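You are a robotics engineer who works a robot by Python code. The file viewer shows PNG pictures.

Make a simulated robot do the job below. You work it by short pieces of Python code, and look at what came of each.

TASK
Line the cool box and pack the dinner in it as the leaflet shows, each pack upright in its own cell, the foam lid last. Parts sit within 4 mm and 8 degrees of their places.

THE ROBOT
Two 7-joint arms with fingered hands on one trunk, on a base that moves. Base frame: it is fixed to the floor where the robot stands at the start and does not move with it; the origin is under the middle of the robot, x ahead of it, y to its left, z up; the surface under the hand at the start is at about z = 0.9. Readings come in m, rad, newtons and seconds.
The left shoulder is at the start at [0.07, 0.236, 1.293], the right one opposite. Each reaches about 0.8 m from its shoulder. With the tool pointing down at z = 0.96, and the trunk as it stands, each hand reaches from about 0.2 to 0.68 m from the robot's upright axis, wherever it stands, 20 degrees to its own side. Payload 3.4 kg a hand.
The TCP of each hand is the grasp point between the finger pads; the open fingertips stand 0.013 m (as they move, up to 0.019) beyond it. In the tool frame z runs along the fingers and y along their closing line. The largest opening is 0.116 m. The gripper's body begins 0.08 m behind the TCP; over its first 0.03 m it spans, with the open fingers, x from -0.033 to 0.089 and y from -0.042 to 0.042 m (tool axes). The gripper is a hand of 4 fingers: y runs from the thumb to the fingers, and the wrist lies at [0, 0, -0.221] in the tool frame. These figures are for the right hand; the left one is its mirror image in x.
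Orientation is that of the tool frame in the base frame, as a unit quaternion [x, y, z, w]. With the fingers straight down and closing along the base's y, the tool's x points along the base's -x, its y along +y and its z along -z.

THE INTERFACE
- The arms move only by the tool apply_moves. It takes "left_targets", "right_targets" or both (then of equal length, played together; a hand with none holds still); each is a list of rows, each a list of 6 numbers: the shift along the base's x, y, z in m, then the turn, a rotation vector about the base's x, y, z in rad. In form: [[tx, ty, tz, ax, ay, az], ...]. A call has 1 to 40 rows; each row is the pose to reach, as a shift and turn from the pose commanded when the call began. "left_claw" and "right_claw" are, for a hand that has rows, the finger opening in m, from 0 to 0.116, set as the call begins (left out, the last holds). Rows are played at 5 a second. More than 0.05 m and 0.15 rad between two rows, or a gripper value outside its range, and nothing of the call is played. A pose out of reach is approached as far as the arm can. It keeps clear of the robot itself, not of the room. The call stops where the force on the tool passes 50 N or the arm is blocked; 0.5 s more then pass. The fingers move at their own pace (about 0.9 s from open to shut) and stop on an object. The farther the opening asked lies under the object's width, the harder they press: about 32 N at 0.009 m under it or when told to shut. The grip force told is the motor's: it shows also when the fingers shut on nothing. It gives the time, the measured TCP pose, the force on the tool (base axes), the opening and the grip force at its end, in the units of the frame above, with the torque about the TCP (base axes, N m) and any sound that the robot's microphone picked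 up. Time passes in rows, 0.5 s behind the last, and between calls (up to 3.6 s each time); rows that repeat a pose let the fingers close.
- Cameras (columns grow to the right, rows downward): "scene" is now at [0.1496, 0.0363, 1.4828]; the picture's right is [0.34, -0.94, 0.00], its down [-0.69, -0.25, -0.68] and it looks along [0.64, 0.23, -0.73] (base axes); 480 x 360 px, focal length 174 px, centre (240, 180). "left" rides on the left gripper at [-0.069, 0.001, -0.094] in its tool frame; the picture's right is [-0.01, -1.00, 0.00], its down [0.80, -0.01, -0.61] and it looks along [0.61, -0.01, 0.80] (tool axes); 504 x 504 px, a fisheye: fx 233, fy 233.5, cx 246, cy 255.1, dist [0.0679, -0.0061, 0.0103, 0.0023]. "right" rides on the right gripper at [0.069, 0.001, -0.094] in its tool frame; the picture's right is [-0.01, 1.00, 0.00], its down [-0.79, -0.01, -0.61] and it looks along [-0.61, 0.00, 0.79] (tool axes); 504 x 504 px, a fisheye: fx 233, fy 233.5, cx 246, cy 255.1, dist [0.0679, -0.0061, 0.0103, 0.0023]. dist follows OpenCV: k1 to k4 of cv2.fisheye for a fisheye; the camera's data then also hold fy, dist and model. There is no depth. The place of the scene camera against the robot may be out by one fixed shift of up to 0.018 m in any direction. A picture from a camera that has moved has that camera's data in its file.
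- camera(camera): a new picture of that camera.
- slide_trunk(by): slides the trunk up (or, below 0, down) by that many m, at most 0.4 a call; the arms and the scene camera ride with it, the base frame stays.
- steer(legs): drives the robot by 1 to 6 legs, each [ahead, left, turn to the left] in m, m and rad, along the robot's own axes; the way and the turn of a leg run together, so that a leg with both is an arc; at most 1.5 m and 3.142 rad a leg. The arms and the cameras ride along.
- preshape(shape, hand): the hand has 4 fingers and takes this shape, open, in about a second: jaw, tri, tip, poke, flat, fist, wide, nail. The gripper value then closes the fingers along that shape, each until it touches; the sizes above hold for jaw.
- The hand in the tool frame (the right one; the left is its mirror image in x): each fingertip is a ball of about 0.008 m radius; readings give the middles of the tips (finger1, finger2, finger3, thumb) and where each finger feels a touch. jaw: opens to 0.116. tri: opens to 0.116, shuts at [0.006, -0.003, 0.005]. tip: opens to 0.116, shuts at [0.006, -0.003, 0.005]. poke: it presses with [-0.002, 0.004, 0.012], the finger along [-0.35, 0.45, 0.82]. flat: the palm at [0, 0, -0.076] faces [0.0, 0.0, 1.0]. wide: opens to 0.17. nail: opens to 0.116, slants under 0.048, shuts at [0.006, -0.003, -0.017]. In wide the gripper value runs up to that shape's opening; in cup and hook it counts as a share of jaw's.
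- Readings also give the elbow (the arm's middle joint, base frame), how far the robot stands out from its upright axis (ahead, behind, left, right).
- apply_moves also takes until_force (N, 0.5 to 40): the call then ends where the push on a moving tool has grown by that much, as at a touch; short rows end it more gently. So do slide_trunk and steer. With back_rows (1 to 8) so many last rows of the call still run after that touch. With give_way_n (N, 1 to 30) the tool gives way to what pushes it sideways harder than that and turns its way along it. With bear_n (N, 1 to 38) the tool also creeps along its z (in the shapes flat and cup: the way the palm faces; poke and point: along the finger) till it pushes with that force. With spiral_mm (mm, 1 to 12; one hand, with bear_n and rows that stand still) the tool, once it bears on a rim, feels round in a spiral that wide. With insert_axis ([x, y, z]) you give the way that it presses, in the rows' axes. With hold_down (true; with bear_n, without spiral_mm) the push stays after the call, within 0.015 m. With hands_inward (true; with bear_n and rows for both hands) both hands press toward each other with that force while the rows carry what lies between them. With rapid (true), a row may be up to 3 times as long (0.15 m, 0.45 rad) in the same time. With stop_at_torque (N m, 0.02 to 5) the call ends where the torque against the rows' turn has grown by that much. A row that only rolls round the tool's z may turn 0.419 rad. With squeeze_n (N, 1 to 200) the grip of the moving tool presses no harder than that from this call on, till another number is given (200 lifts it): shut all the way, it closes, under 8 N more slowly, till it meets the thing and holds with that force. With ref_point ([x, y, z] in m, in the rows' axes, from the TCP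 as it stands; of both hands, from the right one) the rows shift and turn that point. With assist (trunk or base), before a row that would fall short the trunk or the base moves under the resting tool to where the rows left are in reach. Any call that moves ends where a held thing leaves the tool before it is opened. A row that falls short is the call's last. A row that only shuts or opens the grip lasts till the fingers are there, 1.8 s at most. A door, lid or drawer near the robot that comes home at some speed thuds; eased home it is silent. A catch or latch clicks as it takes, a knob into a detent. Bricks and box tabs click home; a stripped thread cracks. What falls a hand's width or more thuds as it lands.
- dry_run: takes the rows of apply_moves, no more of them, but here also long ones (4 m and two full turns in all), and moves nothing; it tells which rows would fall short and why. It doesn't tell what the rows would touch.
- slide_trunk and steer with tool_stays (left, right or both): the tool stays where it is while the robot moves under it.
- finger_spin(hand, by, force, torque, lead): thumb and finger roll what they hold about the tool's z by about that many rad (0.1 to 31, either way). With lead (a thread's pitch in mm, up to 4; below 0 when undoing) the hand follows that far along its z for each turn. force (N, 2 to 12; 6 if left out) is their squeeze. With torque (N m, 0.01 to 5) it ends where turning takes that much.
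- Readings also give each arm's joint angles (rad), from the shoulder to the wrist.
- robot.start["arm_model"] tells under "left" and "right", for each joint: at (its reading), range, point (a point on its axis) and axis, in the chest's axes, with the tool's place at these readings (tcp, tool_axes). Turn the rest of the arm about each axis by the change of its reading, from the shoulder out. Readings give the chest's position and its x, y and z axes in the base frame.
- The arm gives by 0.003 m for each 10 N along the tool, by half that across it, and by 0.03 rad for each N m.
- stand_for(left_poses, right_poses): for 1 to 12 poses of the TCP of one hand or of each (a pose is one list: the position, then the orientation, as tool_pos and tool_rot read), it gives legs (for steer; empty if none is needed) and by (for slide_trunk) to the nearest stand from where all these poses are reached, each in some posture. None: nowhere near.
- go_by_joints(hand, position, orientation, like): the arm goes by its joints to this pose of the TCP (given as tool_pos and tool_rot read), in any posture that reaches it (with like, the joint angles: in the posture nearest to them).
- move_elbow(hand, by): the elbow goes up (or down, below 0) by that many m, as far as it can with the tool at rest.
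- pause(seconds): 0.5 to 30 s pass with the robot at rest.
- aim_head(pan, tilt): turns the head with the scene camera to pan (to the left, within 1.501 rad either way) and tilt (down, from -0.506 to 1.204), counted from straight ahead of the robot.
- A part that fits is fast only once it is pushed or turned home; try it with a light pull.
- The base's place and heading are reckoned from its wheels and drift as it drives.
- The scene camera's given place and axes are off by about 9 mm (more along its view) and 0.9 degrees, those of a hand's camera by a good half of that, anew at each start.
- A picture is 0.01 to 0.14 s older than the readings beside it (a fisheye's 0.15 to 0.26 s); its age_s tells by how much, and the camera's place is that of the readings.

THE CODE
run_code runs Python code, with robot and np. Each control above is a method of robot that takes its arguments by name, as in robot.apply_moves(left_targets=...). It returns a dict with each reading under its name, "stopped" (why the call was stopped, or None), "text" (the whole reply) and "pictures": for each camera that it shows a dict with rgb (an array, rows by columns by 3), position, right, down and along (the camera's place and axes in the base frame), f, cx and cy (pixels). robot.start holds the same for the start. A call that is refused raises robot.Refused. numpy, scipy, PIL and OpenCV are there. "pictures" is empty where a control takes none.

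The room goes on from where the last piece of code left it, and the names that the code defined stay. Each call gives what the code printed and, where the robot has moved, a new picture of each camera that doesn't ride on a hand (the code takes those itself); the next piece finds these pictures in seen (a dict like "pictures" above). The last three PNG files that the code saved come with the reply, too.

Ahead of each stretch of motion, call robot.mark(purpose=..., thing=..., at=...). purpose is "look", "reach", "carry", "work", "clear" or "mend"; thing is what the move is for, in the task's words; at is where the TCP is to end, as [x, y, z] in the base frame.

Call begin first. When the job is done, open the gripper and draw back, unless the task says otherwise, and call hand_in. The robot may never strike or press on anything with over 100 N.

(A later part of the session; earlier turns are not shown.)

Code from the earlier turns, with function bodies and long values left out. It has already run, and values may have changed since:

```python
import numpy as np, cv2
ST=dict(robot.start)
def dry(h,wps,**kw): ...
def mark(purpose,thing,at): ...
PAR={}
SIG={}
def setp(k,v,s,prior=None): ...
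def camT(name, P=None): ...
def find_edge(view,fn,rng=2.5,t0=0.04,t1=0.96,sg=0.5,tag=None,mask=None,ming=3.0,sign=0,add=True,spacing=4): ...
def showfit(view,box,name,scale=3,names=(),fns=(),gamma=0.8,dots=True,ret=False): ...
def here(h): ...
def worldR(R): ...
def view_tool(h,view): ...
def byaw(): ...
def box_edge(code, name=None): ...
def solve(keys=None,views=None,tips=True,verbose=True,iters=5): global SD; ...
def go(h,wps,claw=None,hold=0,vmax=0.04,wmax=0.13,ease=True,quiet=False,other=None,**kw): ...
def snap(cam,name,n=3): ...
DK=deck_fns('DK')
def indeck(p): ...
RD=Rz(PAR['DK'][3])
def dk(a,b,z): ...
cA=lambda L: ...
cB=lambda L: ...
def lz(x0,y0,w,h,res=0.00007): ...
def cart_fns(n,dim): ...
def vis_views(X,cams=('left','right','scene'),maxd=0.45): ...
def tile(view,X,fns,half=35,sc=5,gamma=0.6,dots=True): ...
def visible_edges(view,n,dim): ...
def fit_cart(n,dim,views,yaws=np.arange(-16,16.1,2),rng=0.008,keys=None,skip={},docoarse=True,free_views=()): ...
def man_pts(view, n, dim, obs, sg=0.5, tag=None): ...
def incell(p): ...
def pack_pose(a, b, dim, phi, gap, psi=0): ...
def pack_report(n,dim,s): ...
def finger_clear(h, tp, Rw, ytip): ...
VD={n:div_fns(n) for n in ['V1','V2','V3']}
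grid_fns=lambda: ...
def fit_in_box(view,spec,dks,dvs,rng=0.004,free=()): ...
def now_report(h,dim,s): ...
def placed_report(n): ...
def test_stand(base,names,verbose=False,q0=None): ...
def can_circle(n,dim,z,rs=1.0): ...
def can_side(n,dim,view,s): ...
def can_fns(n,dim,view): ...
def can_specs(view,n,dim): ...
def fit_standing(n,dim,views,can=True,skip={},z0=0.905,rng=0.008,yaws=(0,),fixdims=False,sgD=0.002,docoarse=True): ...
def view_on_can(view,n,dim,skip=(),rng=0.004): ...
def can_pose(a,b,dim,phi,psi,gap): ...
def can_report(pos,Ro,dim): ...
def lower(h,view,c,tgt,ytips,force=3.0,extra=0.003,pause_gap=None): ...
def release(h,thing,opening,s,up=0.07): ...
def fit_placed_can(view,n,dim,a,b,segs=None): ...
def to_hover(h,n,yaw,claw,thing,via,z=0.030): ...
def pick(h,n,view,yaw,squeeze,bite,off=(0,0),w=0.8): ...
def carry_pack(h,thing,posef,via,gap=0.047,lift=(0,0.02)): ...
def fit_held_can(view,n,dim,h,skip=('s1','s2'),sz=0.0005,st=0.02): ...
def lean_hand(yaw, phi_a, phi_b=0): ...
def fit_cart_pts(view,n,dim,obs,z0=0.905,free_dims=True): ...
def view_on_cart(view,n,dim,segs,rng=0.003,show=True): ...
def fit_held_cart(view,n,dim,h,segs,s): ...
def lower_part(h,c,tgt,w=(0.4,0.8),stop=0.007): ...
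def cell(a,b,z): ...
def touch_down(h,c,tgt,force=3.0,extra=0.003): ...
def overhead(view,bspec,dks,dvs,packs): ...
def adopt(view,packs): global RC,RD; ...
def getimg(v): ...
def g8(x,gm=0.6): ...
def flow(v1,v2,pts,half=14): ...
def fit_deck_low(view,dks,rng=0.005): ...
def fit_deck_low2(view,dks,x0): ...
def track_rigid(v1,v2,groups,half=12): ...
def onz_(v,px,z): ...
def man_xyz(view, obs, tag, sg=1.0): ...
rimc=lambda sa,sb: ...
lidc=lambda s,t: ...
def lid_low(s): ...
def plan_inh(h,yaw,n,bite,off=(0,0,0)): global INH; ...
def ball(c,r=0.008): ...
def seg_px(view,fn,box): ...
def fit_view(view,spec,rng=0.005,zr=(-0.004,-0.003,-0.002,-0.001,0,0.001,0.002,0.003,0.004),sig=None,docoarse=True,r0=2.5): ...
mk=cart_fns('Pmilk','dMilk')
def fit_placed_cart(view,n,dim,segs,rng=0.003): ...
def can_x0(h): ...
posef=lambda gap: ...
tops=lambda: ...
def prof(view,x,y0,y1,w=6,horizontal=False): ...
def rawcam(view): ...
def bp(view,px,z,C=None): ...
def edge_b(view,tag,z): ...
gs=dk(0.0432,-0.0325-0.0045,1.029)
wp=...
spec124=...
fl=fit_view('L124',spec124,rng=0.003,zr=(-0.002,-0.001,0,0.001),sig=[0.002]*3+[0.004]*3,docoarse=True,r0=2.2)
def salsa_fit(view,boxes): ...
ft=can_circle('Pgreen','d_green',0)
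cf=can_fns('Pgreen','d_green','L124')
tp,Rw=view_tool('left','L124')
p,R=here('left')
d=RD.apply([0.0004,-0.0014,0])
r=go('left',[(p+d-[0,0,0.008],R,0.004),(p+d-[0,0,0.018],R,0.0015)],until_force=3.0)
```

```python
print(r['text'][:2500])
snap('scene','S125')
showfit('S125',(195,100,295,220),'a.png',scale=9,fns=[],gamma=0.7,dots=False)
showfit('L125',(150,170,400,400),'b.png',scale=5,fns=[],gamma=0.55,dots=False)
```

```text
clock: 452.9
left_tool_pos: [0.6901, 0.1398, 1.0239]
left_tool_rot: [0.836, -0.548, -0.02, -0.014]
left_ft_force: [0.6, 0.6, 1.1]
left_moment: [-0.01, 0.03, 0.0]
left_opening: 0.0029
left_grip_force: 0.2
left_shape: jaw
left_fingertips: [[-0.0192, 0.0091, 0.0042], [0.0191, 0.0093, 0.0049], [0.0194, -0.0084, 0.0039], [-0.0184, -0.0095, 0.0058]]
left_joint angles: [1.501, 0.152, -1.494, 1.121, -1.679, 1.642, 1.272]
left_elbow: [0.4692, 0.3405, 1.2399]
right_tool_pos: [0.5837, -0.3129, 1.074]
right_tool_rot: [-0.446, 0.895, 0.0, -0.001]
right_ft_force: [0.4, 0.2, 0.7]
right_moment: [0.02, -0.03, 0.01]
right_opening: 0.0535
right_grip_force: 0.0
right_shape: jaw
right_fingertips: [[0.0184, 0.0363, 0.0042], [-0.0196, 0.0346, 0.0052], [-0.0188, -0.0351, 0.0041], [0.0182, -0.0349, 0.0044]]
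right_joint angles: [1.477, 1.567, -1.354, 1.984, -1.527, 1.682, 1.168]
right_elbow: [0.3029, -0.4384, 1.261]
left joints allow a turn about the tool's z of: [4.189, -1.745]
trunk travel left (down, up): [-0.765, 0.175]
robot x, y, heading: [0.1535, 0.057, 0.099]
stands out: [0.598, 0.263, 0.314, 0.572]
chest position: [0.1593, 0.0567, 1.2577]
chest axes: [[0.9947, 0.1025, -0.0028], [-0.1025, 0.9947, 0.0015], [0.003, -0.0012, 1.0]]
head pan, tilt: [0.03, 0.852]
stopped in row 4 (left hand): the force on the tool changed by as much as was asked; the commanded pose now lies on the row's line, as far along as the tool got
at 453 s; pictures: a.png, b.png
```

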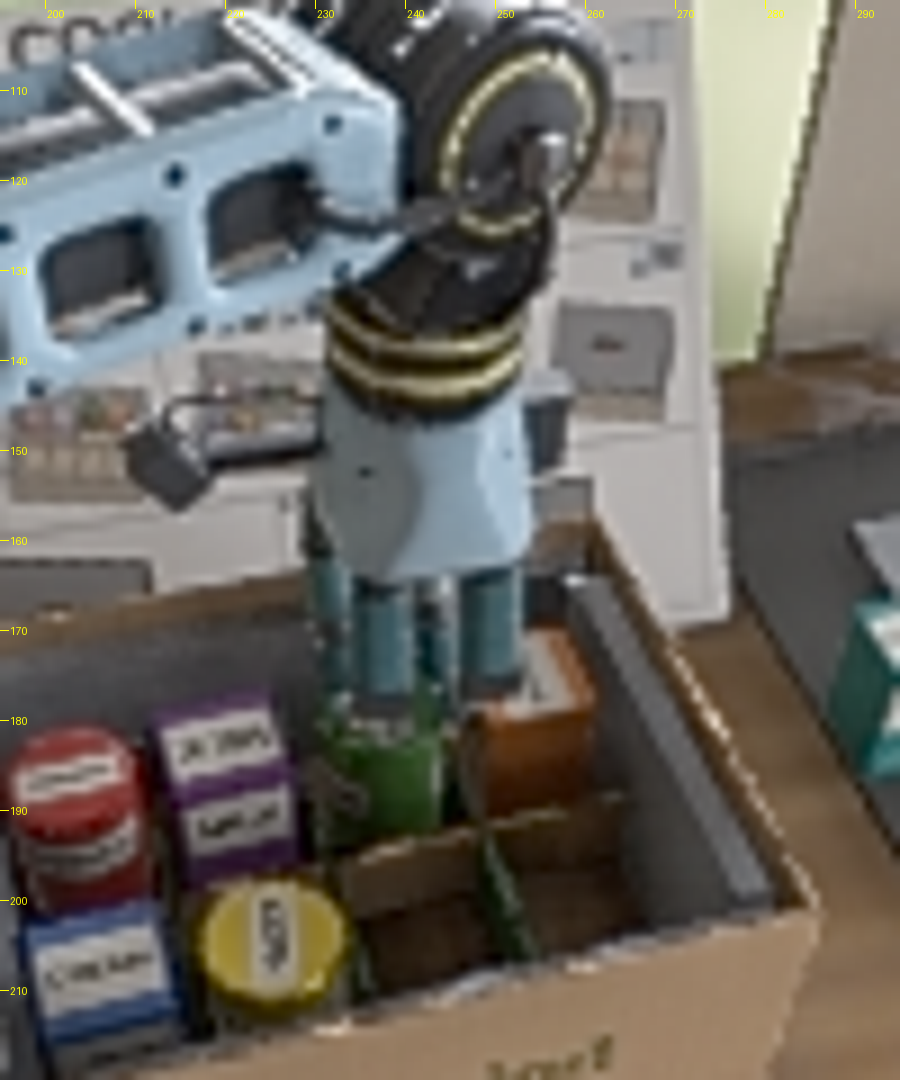

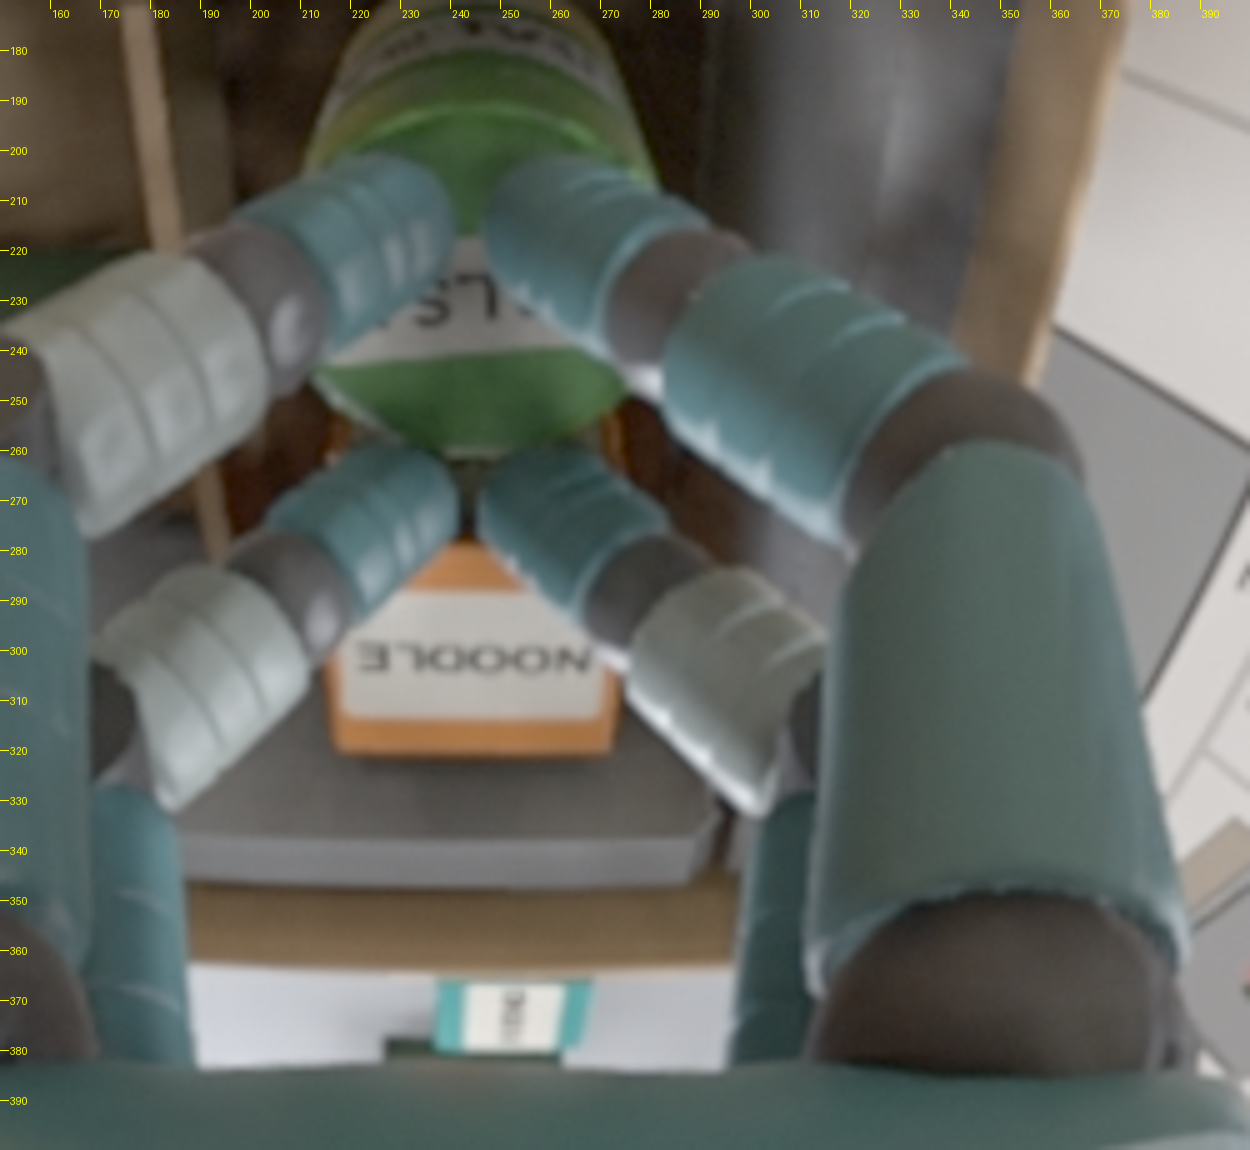

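```python
fl=fit_view('L125',spec124,rng=0.003,zr=(-0.002,-0.001,0,0.001,0.002),sig=[0.002]*3+[0.004]*3,docoarse=True,r0=2.2)
tp,Rw=view_tool('left','L125'); print('tool in deck',(1000*indeck(tp)).round(1),[(1000*indeck(tp+Rw.apply(t))).round(1).tolist() for t in ST['left_fingertips']])
print(finger_clear('left',tp,Rw,0.009))
showfit('L125',(140,40,400,380),'a.png',scale=3.5,fns=fl+tops(),gamma=0.55)
```

```text
coarse [ 1.  -0.5  1. ]
n 217 median|r| 0.3 rms 0.46
L125 fv11V3R 3 0.62 0.04
L125 fv13mF 17 -0.53 0.17
v_L125 [ 0.2 -1.3 -1.3 -5.  -6.6  6.3] +- [0.3 0.3 0.1 1.5 2.  1.5]
tool [ 0.7091 -0.1103  1.0251] cmd [ 0.7096 -0.1139  1.0242]
tool in deck [ 43.  -37.2  82.7] [[34.0, -17.8, 79.3], [33.5, -56.0, 76.9], [51.2, -56.5, 77.9], [52.6, -18.7, 77.7]]
{'back': 15.7}
at 453 s; pictures: a.png
```

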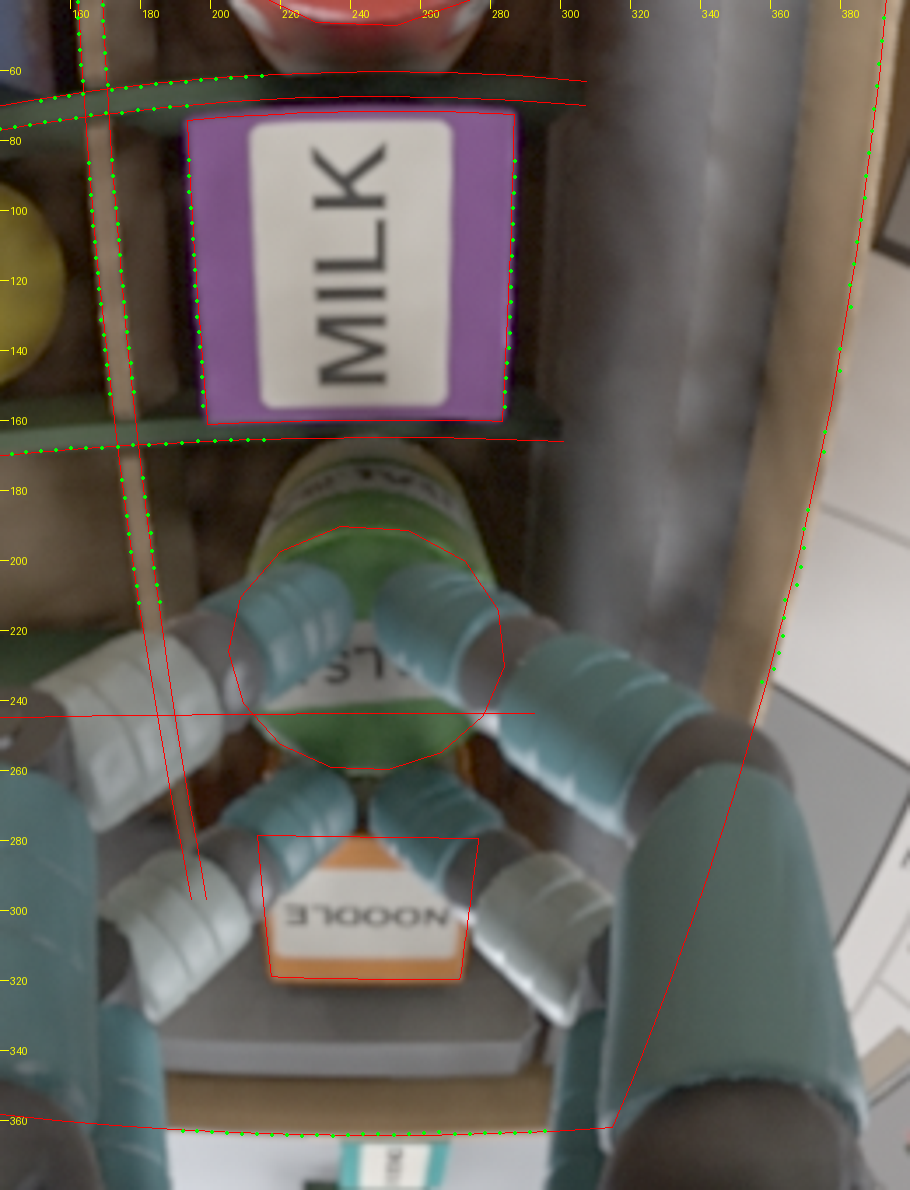

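```python
p,R=here('left')
r=go('left',[(p-[0,0,0.0115],R,0.0013)],until_force=3.0)
print([l for l in r['text'].split('\n') if 'left_touch' in l or 'left_fingertips' in l])
snap('left','L126'); PAR['v_L126']=PAR['v_L125'].copy()
fl=fit_view('L126',spec124,rng=0.002,zr=(-0.001,0,0.001),sig=[0.002]*3+[0.004]*3,docoarse=True,r0=2.2)
tp,Rw=view_tool('left','L126'); print('tool in deck',(1000*indeck(tp)).round(1))
showfit('L126',(140,40,400,380),'a.png',scale=3.5,fns=fl+tops(),gamma=0.55)
```

```text
left err mm [-0.5  1.1 11.3] deg [ 0.3  -0.07  0.23]
t 454.2 stopped: stopped in row 4 (left hand): the force on the tool changed by as much as w
left T [ 0.7091 -0.1128  1.024 ] F [-0.1  0.4  1.4] M [ 0.02 -0.04  0.  ] open 0.0028 grip 0.0 q [ 1.5   0.15 -1.49  1.12 -1.68  1.64  1.27]
['left_fingertips: [[-0.0192, 0.0091, 0.0042], [0.0191, 0.0093, 0.0049], [0.0188, -0.0094, 0.0057], [-0.0184, -0.0095, 0.0058]]', 'left_touch: [-, -, [0.0138, -0.0096, 0.0144], -]']
L126 tool [ 0.7098 -0.112   1.0245] vs cmd mm [0.2 1.9 0.5] deg [ 0.34 -0.23  0.07]
coarse [-0.5  0.   0. ]
n 199 median|r| 0.3 rms 0.55
L126 fv0Fo 36 0.31 0.7
L126 fv1Ro 25 0.05 0.72
L126 fv11V3R 3 0.96 0.03
L126 fv13mF 17 -0.5 0.16
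v_L126 [ 0.4 -1.5 -1.1 -5.7 -6.   6.6] +- [0.3 0.3 0.2 1.6 2.  1.5]
tool [ 0.7094 -0.1107  1.0249] cmd [ 0.7096 -0.1139  1.024 ]
tool in deck [ 43.2 -37.7  82.4]
at 454 s; pictures: scene, a.png
```

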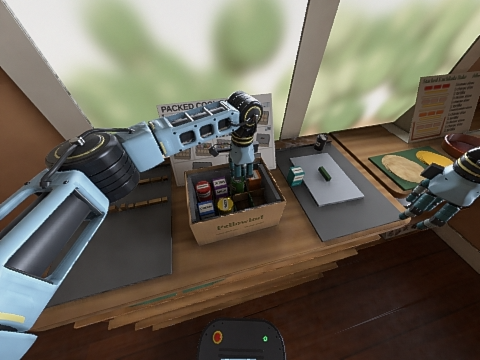

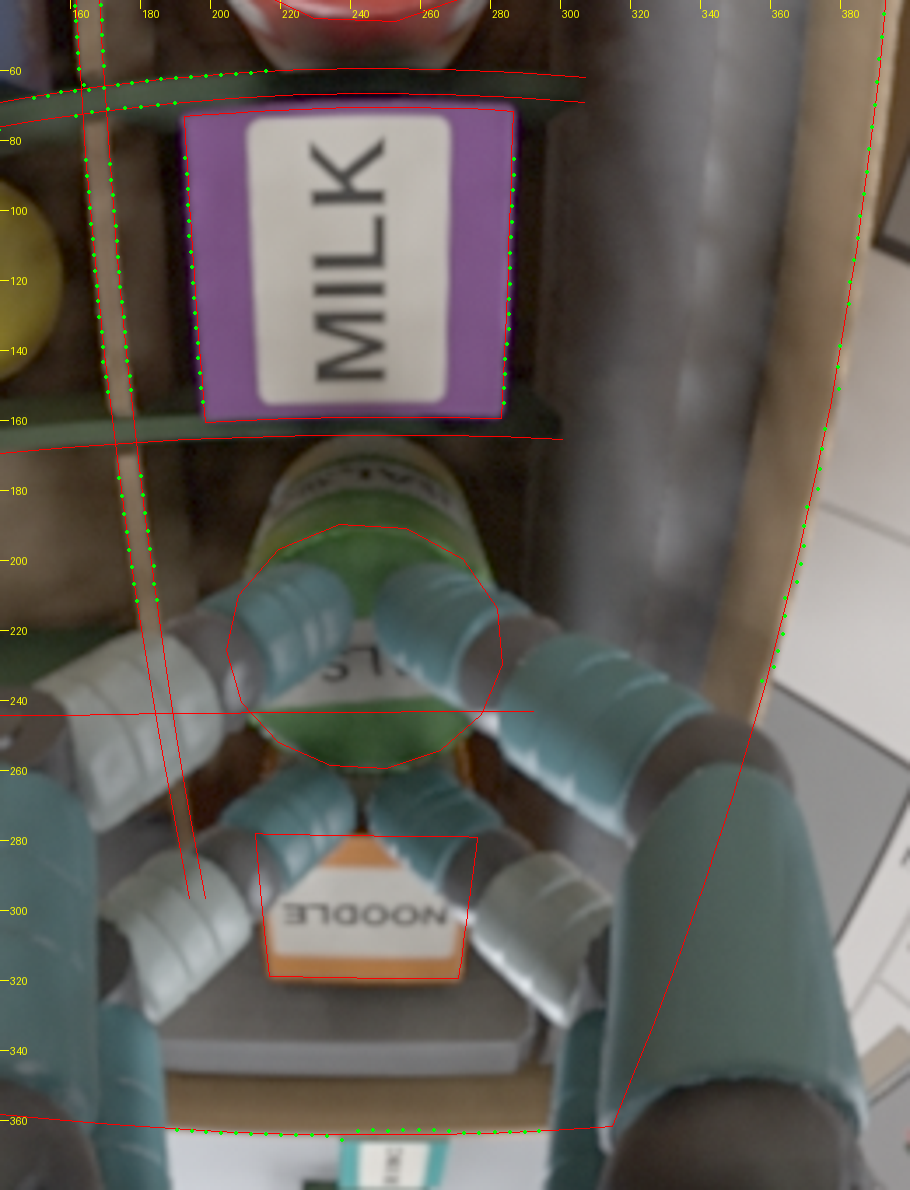

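```python
CURV='L126'; tp,Rw=view_tool('left','L126')
tipsW=[tp+Rw.apply(t) for t in ST['left_fingertips']]; tch=tp+Rw.apply([0.0138,-0.0096,0.0144])
print('touch in deck',(1000*indeck(tch)).round(1),PAR['tipz'],SIG['tipz'])
showfit('L126',(190,180,300,300),'a.png',scale=10,fns=[ball(c) for c in tipsW]+[ball(tch,0.0007)]+[can_circle('Pgreen','d_green',0)],gamma=0.5,dots=False)
```

```text
touch in deck [ 52.8 -50.9  67.5] [0.00715309 0.06628123] [0.0015 0.0005]
at 454 s; pictures: a.png
```

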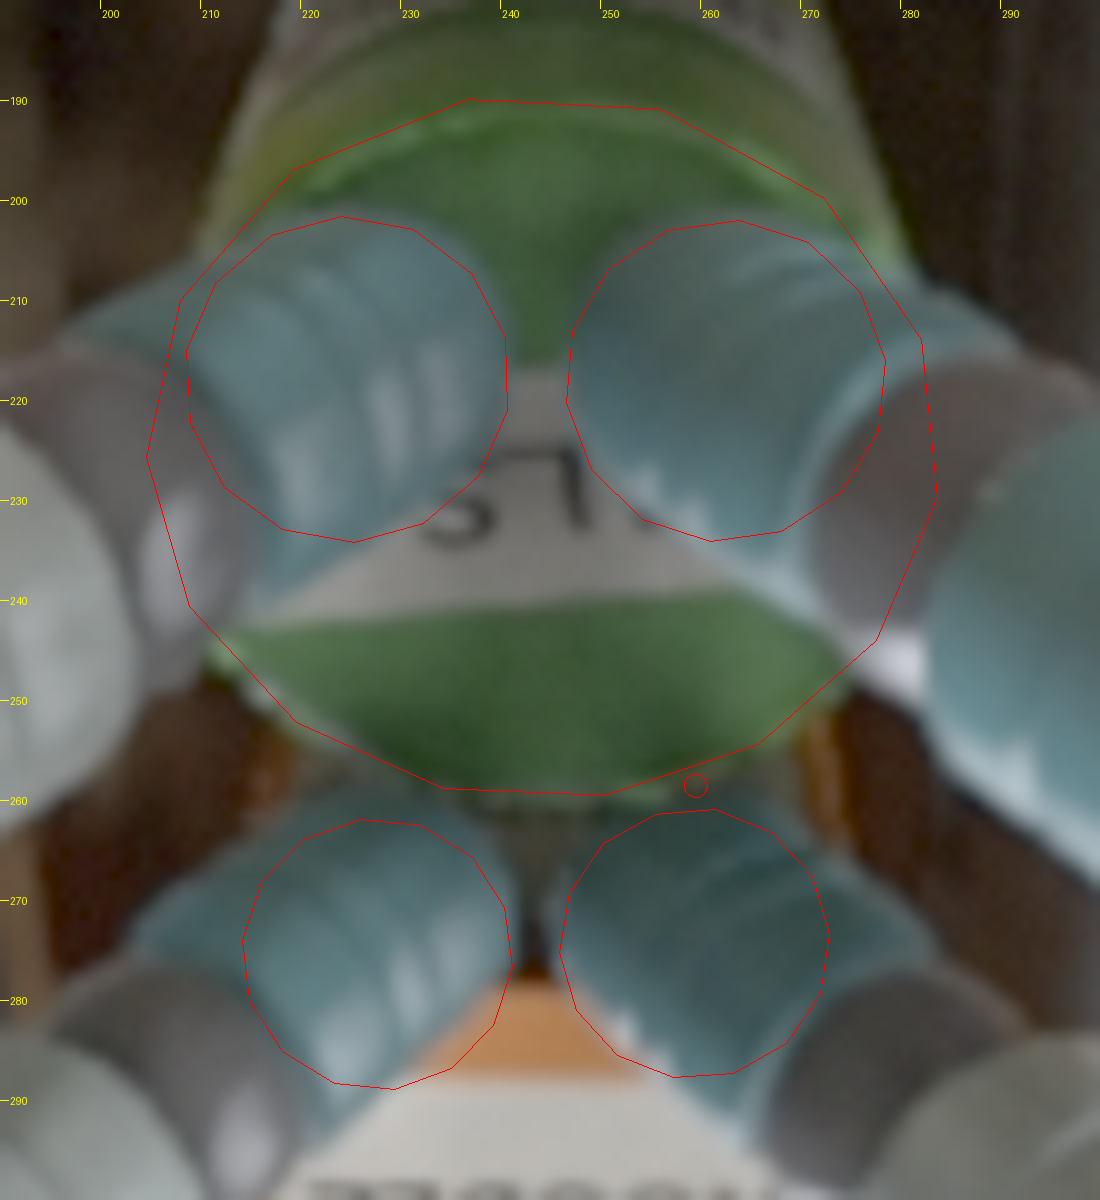

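```python
p,R=here('left'); d=RD.apply([-0.0003,0.0052,0])
mark('mend','salsa can',p+d)
r=go('left',[(p-[0,0,0.0008],R,0.001),(p+d-[0,0,0.0008],R,0.0013)],hold=1,until_force=8)
print([l for l in r['text'].split('\n') if 'left_touch' in l or 'left_fingertips' in l])
snap('left','L127'); PAR['v_L127']=PAR['v_L126'].copy()
fl=fit_view('L127',spec124,rng=0.002,zr=(-0.001,0,0.001),sig=[0.002]*3+[0.004]*3,docoarse=True,r0=2.2)
tp,Rw=view_tool('left','L127'); print('tool in deck',(1000*indeck(tp)).round(1))
showfit('L127',(140,40,400,380),'a.png',scale=3.5,fns=fl+tops(),gamma=0.55)
```

```text
left err mm [-0.8  0.4  1.9] deg [ 0.12 -0.2   0.06]
t 455.7 stopped: no
left T [ 0.7082 -0.1083  1.0251] F [ 0.5 -0.2  3.4] M [-0.09 -0.06  0.  ] open 0.0028 grip 0.1 q [ 1.5   0.17 -1.49  1.15 -1.68  1.64  1.28]
['left_fingertips: [[-0.0192, 0.0091, 0.0042], [0.0191, 0.0093, 0.0049], [0.0188, -0.0094, 0.0057], [-0.0184, -0.0095, 0.0058]]', 'left_touch: [-, [0.0171, 0.0097, 0.0134], [0.0184, -0.01, 0.0139], -]']
L127 tool [ 0.7083 -0.1074  1.0245] vs cmd mm [-0.7  1.3  1.3] deg [ 0.19 -0.21 -0.02]
coarse [-0.5  1.5  0. ]
n 214 median|r| 0.3 rms 0.43
v_L127 [ 0.7 -0.1 -0.5 -5.3 -6.3  8.1] +- [0.3 0.3 0.1 1.5 2.  1.6]
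tool [ 0.7082 -0.1075  1.0252] cmd [ 0.709  -0.1087  1.0232]
tool in deck [ 42.3 -34.4  82.8]
at 456 s; pictures: scene, a.png
```

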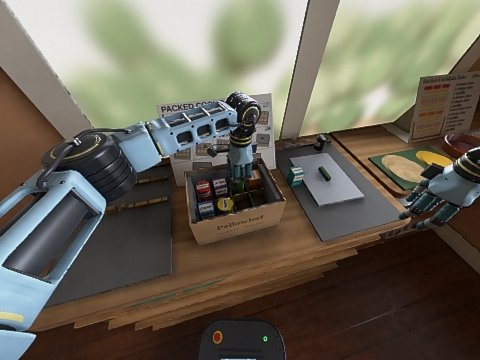

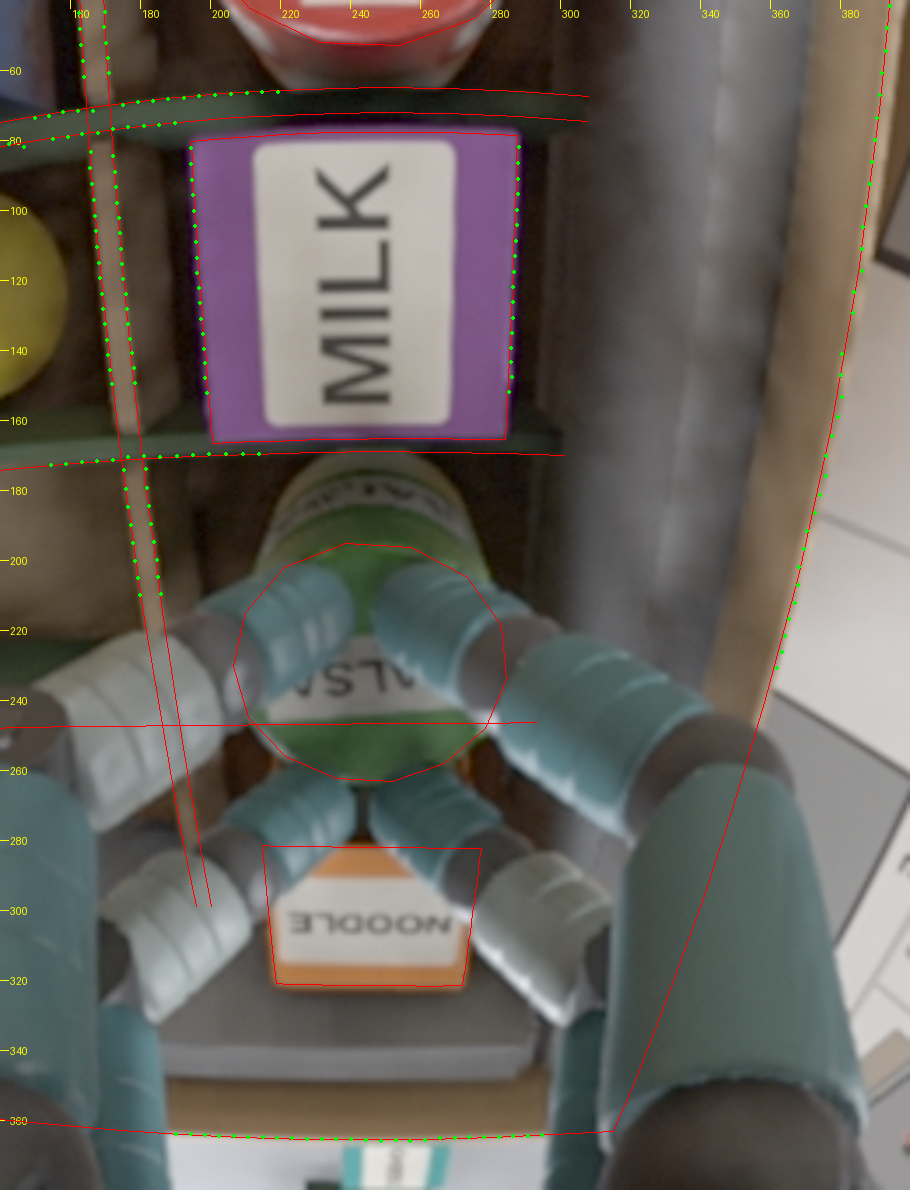

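```python
ZB=0.006
salsa_fit('L127',[(can_circle('Pgreen','d_green',0),(215,248,275,268)),(can_fns('Pgreen','d_green','L127')['s1'],(200,175,290,203)),(can_fns('Pgreen','d_green','L127')['s2'],(200,175,290,203))])
def tips_real(tp,Rw,ytip): 
    return np.array([1000*indeck(tp-[0,0,ZB]+Rw.apply([sx*0.019+0.0014,sy*ytip,0.005])) for sx in(-1,1) for sy in(-1,1)]).round(1)
for phi,a0,z in [(14,0.042,1.0052),(15,0.0415,1.0050),(13,0.0415,1.0058)]:
    Rs=lean_hand(93.4,-phi,0); tp=dk(a0,-0.0315,z)
    print(phi,finger_clear('left',tp-[0,0,ZB],worldR(Rs),0.0265),tips_real(tp,worldR(Rs),0.0265).tolist())
Rs=lean_hand(93.4,-14,0); gs=dk(0.0418,-0.0315,1.0052)
p,R=here('left')
wp=[(p+[0,0,0.010],R,0.005),(gs+[0,-0.002,0.030],Rs,0.01),(gs+[0,-0.002,0.019],Rs,0.005)]
d=dry('left',wp+[(gs,Rs)])
```

```text
Pgreen cell frame [ 43.6 -32.2  62. ] box [  43.8  -31.2 1004. ] deck [ 43.3 -33.2  61.5] yaw -3.4
14 {'back': -0.5} [[68.9, -13.9, 58.3], [17.5, -13.9, 45.5], [68.9, -51.9, 58.3], [17.5, -51.9, 45.5]]
15 {'back': 0.4} [[68.4, -13.9, 58.6], [17.2, -13.9, 44.9], [68.4, -51.9, 58.6], [17.2, -51.9, 44.9]]
13 {'back': -0.5} [[68.4, -13.9, 58.5], [16.8, -13.9, 46.5], [68.4, -51.9, 58.5], [16.8, -51.9, 46.5]]
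8 rows: every row is in reach
left fingertips at the last pose, as now bent (base frame): [[0.67, 0.162, 0.999], [0.685, 0.127, 0.999], [0.702, 0.135, 1.002], [0.687, 0.168, 1.002]]
at 456 s; pictures: scene
```

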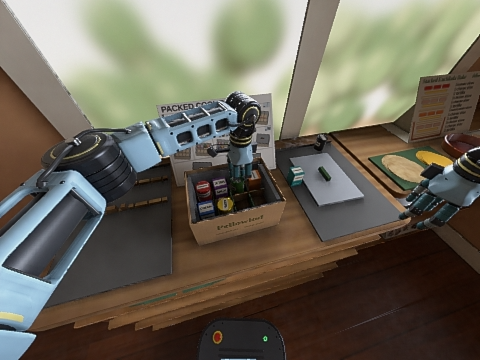

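```python
gs=dk(0.0410,-0.0315,1.0052); Rs=lean_hand(93.4,-14.5,0)
mark('mend','salsa can',gs)
go('left',[(p+[0,0,0.014],R,0.006)],quiet=True)
r=go('left',[(gs+[0,-0.0015,0.036],lean_hand(93.4,-8,-1),0.01),(gs+[0,-0.0015,0.028],Rs,0.005)],claw=0.039,hold=1)
print(ST['left_fingertips'])
snap('left','L128'); PAR['v_L128']=PAR['v_L127'].copy()
showfit('L128',(60,0,460,400),'a.png',scale=3.2,fns=grid_fns()+[box_edge(s+'o') for s in 'NFLR']+tops(),gamma=0.55,dots=False)
```

```text
left err mm [-0.8  1.5 -0.5] deg [ 0.19 -0.06  0.2 ]
t 458.2 stopped: no
left T [ 0.706  -0.1047  1.0327] F [-0.4  0.6  0.4] M [-0.   -0.01  0.03] open 0.0385 grip 0.0 q [ 1.53  0.29 -1.55  1.48 -1.86  1.56  1.5 ]
[[-0.0197, 0.0264, 0.0037], [0.0192, 0.0272, 0.004], [0.0191, -0.0272, 0.0045], [-0.0185, -0.0273, 0.0052]]
L128 tool [ 0.7061 -0.1043  1.0325] vs cmd mm [-0.7  1.9 -0.7] deg [ 0.27 -0.04  0.08]
at 458 s; pictures: scene, a.png
```

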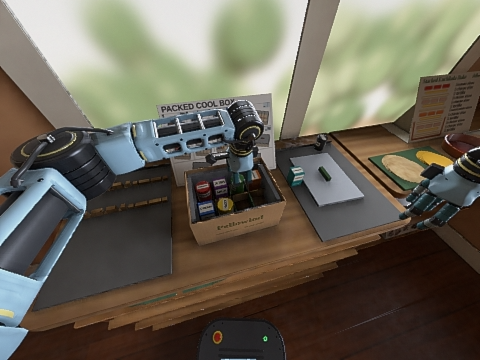

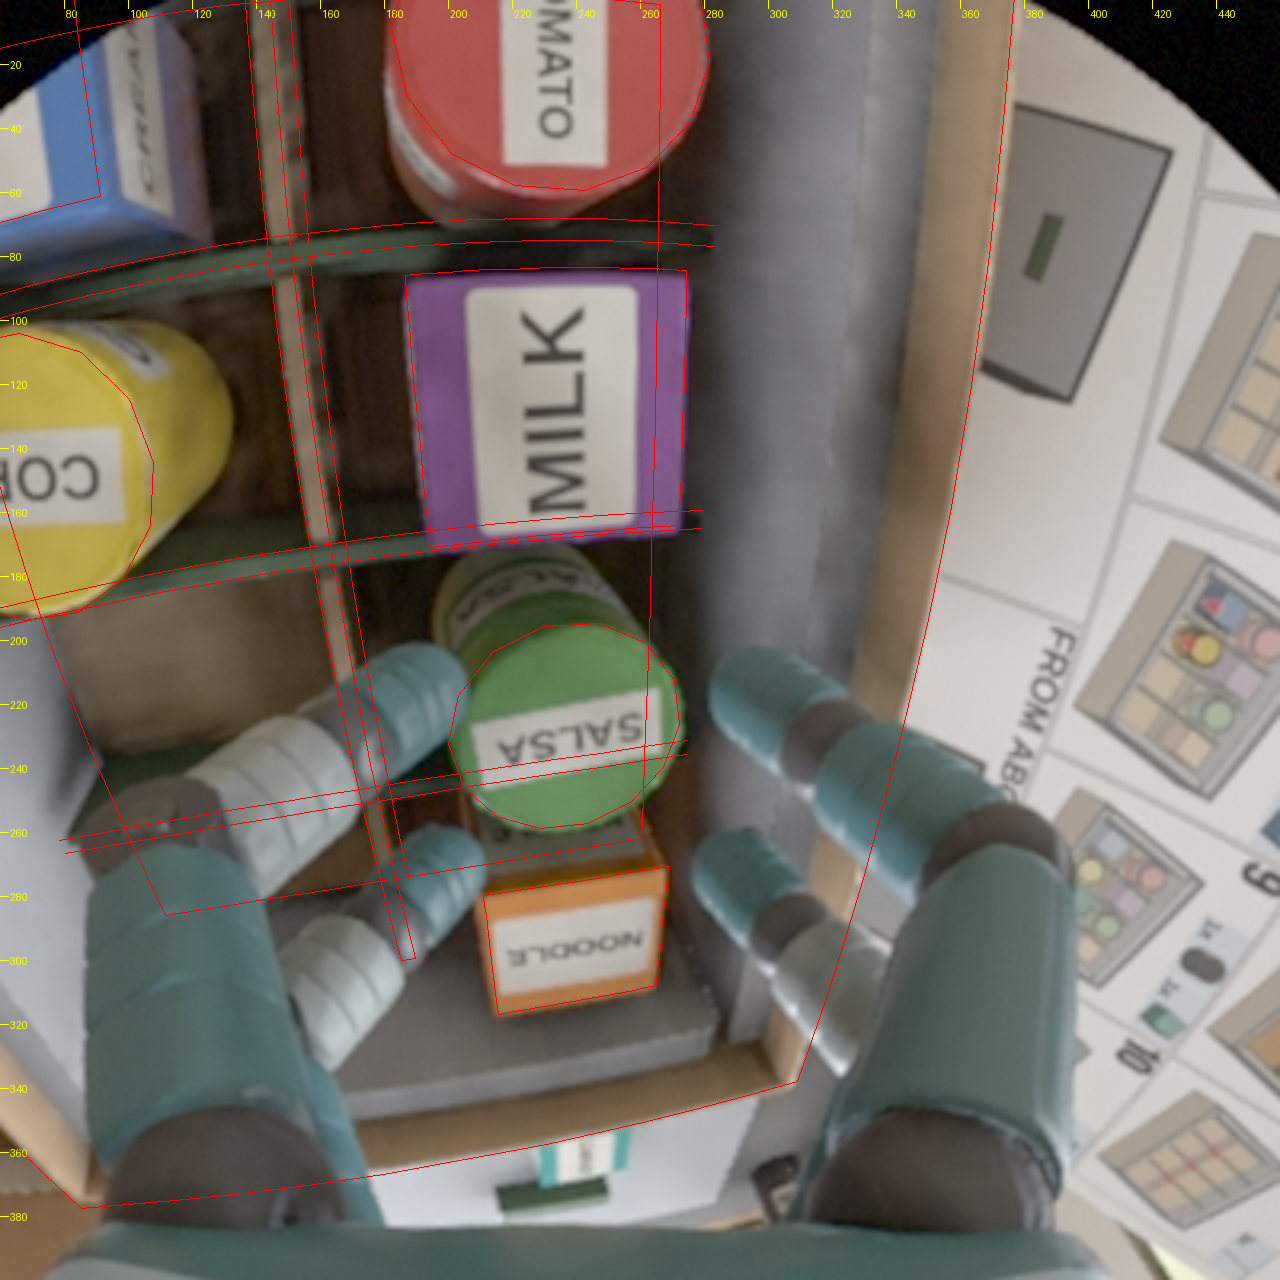

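```python
spec128=[('Fo',box_edge('Fo'),(330,5,400,220)),('Ro',box_edge('Ro'),(180,335,300,375)),('sN',DK['sN'],(120,10,200,68)),('sF',DK['sF'],(120,10,200,68)),('sN',DK['sN'],(120,88,200,162)),('sF',DK['sF'],(120,88,200,162)),('sN',DK['sN'],(120,183,200,205)),('sF',DK['sF'],(120,183,200,205)),
 ('V1R',VD['V1']['tR'],(70,55,140,105)),('V1R',VD['V1']['tR'],(155,55,195,105)),('V2R',VD['V2']['tR'],(105,155,188,195)),('mN',mk['tN'],(180,90,200,165)),('mF',mk['tF'],(265,88,285,160))]
fl=fit_view('L128',spec128,rng=0.002,zr=(-0.001,0,0.001),sig=[0.002]*3+[0.004]*3,docoarse=True,r0=2.2)
ft=can_circle('Pgreen','d_green',0)
salsa_fit('L128',[(ft,(205,245,265,265)),(ft,(262,200,280,245)),(can_fns('Pgreen','d_green','L128')['s2'],(240,175,290,203)),(can_fns('Pgreen','d_green','L128')['s1'],(240,175,290,203))])
def real_tool(h,tp,Rw): return tp+Rw.apply([0.0014 if h=='left' else -0.001,0 if h=='left' else 0.0008,ZB])
def tips_real(h,tp,Rw,ytip): 
    t=real_tool(h,tp,Rw); return np.array([1000*indeck(t+Rw.apply([sx*0.019,sy*ytip,0.0047])) for sx in(-1,1) for sy in(-1,1)]).round(1)
tp,Rw=view_tool('left','L128'); tr=tips_real('left',tp,Rw,0.0272); cc=1000*indeck(PAR['Pgreen'][:3]); print(tr.tolist(),np.linalg.norm(tr[:,:2]-cc[:2],axis=1).round(1))
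print('foam inner top edge',[bp('L128',q,1.0205,camT('L128')).round(1) for q in [(332,30),(330,70),(326,110),(319,170)]])
showfit('L128',(120,0,400,380),'a.png',scale=3.5,fns=fl+tops(),gamma=0.55)
```

```text
coarse [ 0.5 -1.5 -1. ]
n 194 median|r| 0.31 rms 0.42
v_L128 [ 0.9 -0.5 -2.2 -4.8 -6.5  4.4] +- [0.3 0.3 0.1 1.5 2.  1.7]
tool [ 0.7056 -0.1031  1.0343] cmd [ 0.7068 -0.1062  1.0332]
Pgreen cell frame [ 44.5 -32.7  61.7] box [  44.7  -31.7 1003.7] deck [ 44.2 -33.7  61.3] yaw -3.4
[[69.0, -12.4, 88.3], [16.3, -12.0, 74.7], [68.7, -50.4, 88.2], [16.1, -50.0, 74.7]] [32.6 35.3 29.7 32.5]
foam inner top edge [array([85.6, 80.6]), array([86. , 61.6]), array([85.7, 42.1]), array([85.8, 10.5])]
at 458 s; pictures: a.png
```

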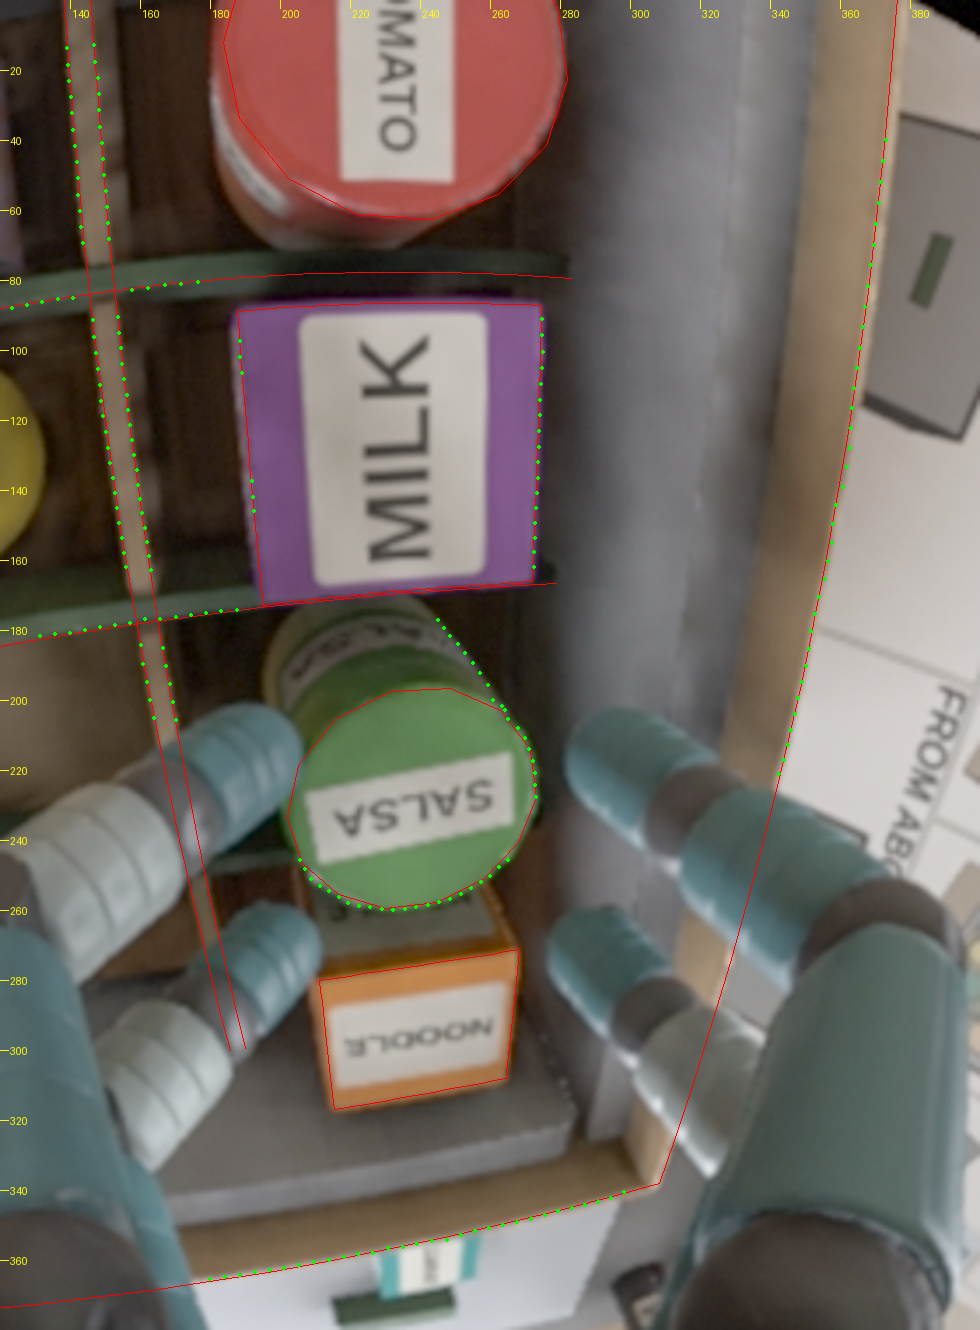

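```python
p,R=here('left'); d=RD.apply([0.0007,-0.0020,0])
mark('mend','salsa can',p+d-[0,0,0.029])
r=go('left',[(p+d-[0,0,0.006],R,0.003),(p+d-[0,0,0.020],R,0.003),(p+d-[0,0,0.029],R,0.002)],hold=1,until_force=3.0)
print([l for l in r['text'].split('\n') if 'left_touch' in l or 'left_fingertips' in l])
snap('left','L129'); PAR['v_L129']=PAR['v_L128'].copy()
showfit('L129',(60,0,460,400),'a.png',scale=3.2,fns=grid_fns()+[box_edge(s+'o') for s in 'NFLR']+tops(),gamma=0.55,dots=False)
```

```text
left err mm [ 0.1  1.2 -0.7] deg [ 0.19 -0.06  0.2 ]
t 461.2 stopped: no
left T [ 0.7077 -0.1069  1.0035] F [-0.6 -0.2  0.2] M [-0.01  0.01  0.02] open 0.0385 grip 0.0 q [ 1.49  0.28 -1.58  1.46 -1.9   1.51  1.5 ]
['left_fingertips: [[-0.0197, 0.0264, 0.0037], [0.0192, 0.0272, 0.004], [0.0191, -0.0272, 0.0045], [-0.0185, -0.0273, 0.0052]]']
L129 tool [ 0.7072 -0.1063  1.0035] vs cmd mm [-0.4  1.9 -0.7] deg [ 0.24 -0.08  0.06]
at 461 s; pictures: scene, a.png
```

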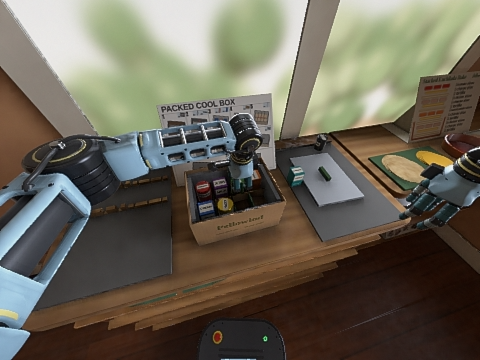

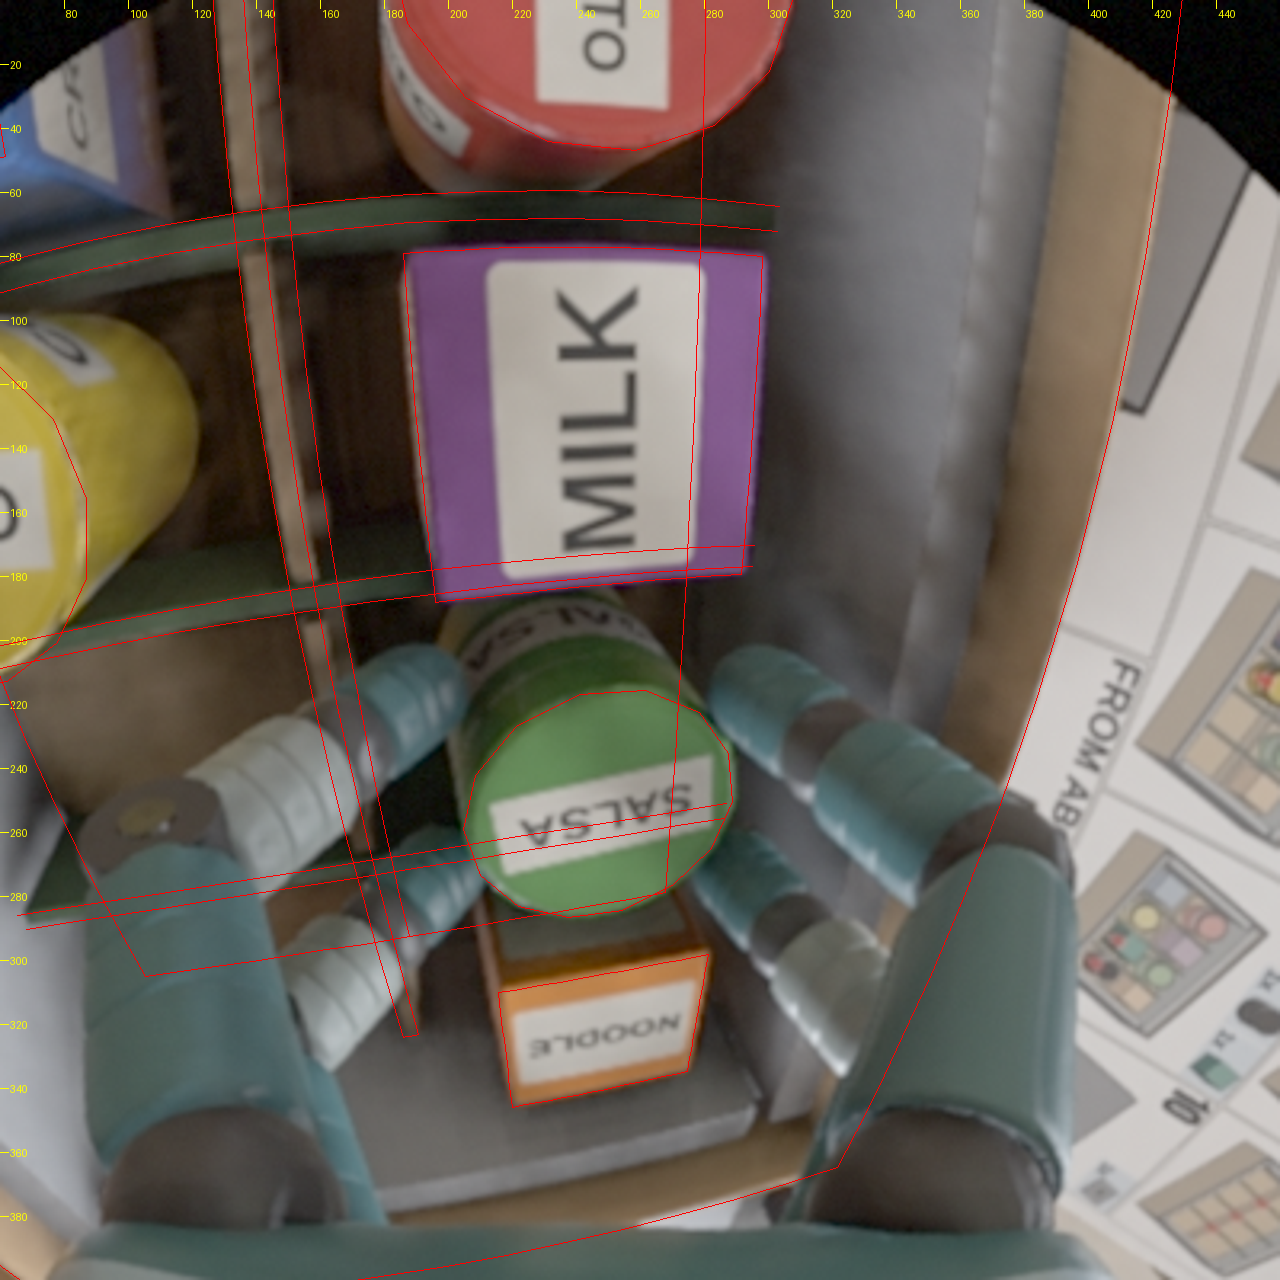

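```python
p,R=here('left')
r=go('left',[(p,R)],claw=0.0,hold=5,squeeze_n=8)
print([l for l in r['text'].split('\n') if 'left_touch' in l or 'left_fingertips' in l])
snap('left','L130'); PAR['v_L130']=PAR['v_L128'].copy()
spec130=[('Fo',box_edge('Fo'),(365,40,440,240)),('sN',DK['sN'],(120,10,200,62)),('sF',DK['sF'],(120,10,200,62)),('sN',DK['sN'],(120,85,200,172)),('sF',DK['sF'],(120,85,200,172)),('sN',DK['sN'],(120,197,200,215)),
 ('V1R',VD['V1']['tR'],(65,55,128,105)),('V1R',VD['V1']['tR'],(148,55,195,105)),('V2R',VD['V2']['tR'],(90,175,145,215)),('V2R',VD['V2']['tR'],(165,175,190,215)),('mF',mk['tF'],(285,85,305,172)),('oR',cart_fns('Porange','d_orange')['tR'],(222,325,272,352))]
fl=fit_view('L130',spec130,rng=0.002,zr=(-0.001,0,0.001),sig=[0.002]*3+[0.004]*3,docoarse=True,r0=2.2)
showfit('L130',(120,0,440,380),'a.png',scale=3.3,fns=fl+tops(),gamma=0.55)
```

```text
left err mm [ 0.   1.3 -0.8] deg [0.13 0.04 0.19]
t 463.1 stopped: no
left T [ 0.7077 -0.1069  1.0034] F [ 0.4  0.7 -0.9] M [0.   0.04 0.01] open 0.0292 grip 5.3 q [ 1.49  0.28 -1.58  1.46 -1.9   1.51  1.5 ]
['left_fingertips: [[-0.0188, 0.0227, 0.0038], [0.0194, 0.0221, 0.0055], [0.0191, -0.0216, 0.0038], [-0.019, -0.0219, 0.0052]]', 'left_touch: [[-0.0151, 0.0189, 0.005], [0.0147, 0.0183, 0.0063], [0.0136, -0.0188, 0.0038], [-0.0158, -0.0177, 0.004]]']
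L130 tool [ 0.7071 -0.1062  1.0034] vs cmd mm [-0.5  1.9 -0.8] deg [ 0.25 -0.02  0.06]
coarse [0.5 0.  1. ]
n 180 median|r| 0.3 rms 0.61
L130 fv8V2R 9 0.86 0.16
L130 fv9V2R 5 0.68 0.08
L130 fv10mF 21 -0.85 0.09
v_L130 [-0.3 -0.4 -1.7 -2.2 -4.1  9.3] +- [0.3 0.2 0.1 1.4 2.2 1.9]
tool [ 0.7059 -0.1051  1.0044] cmd [ 0.7076 -0.1082  1.0042]
at 463 s; pictures: scene, a.png
```

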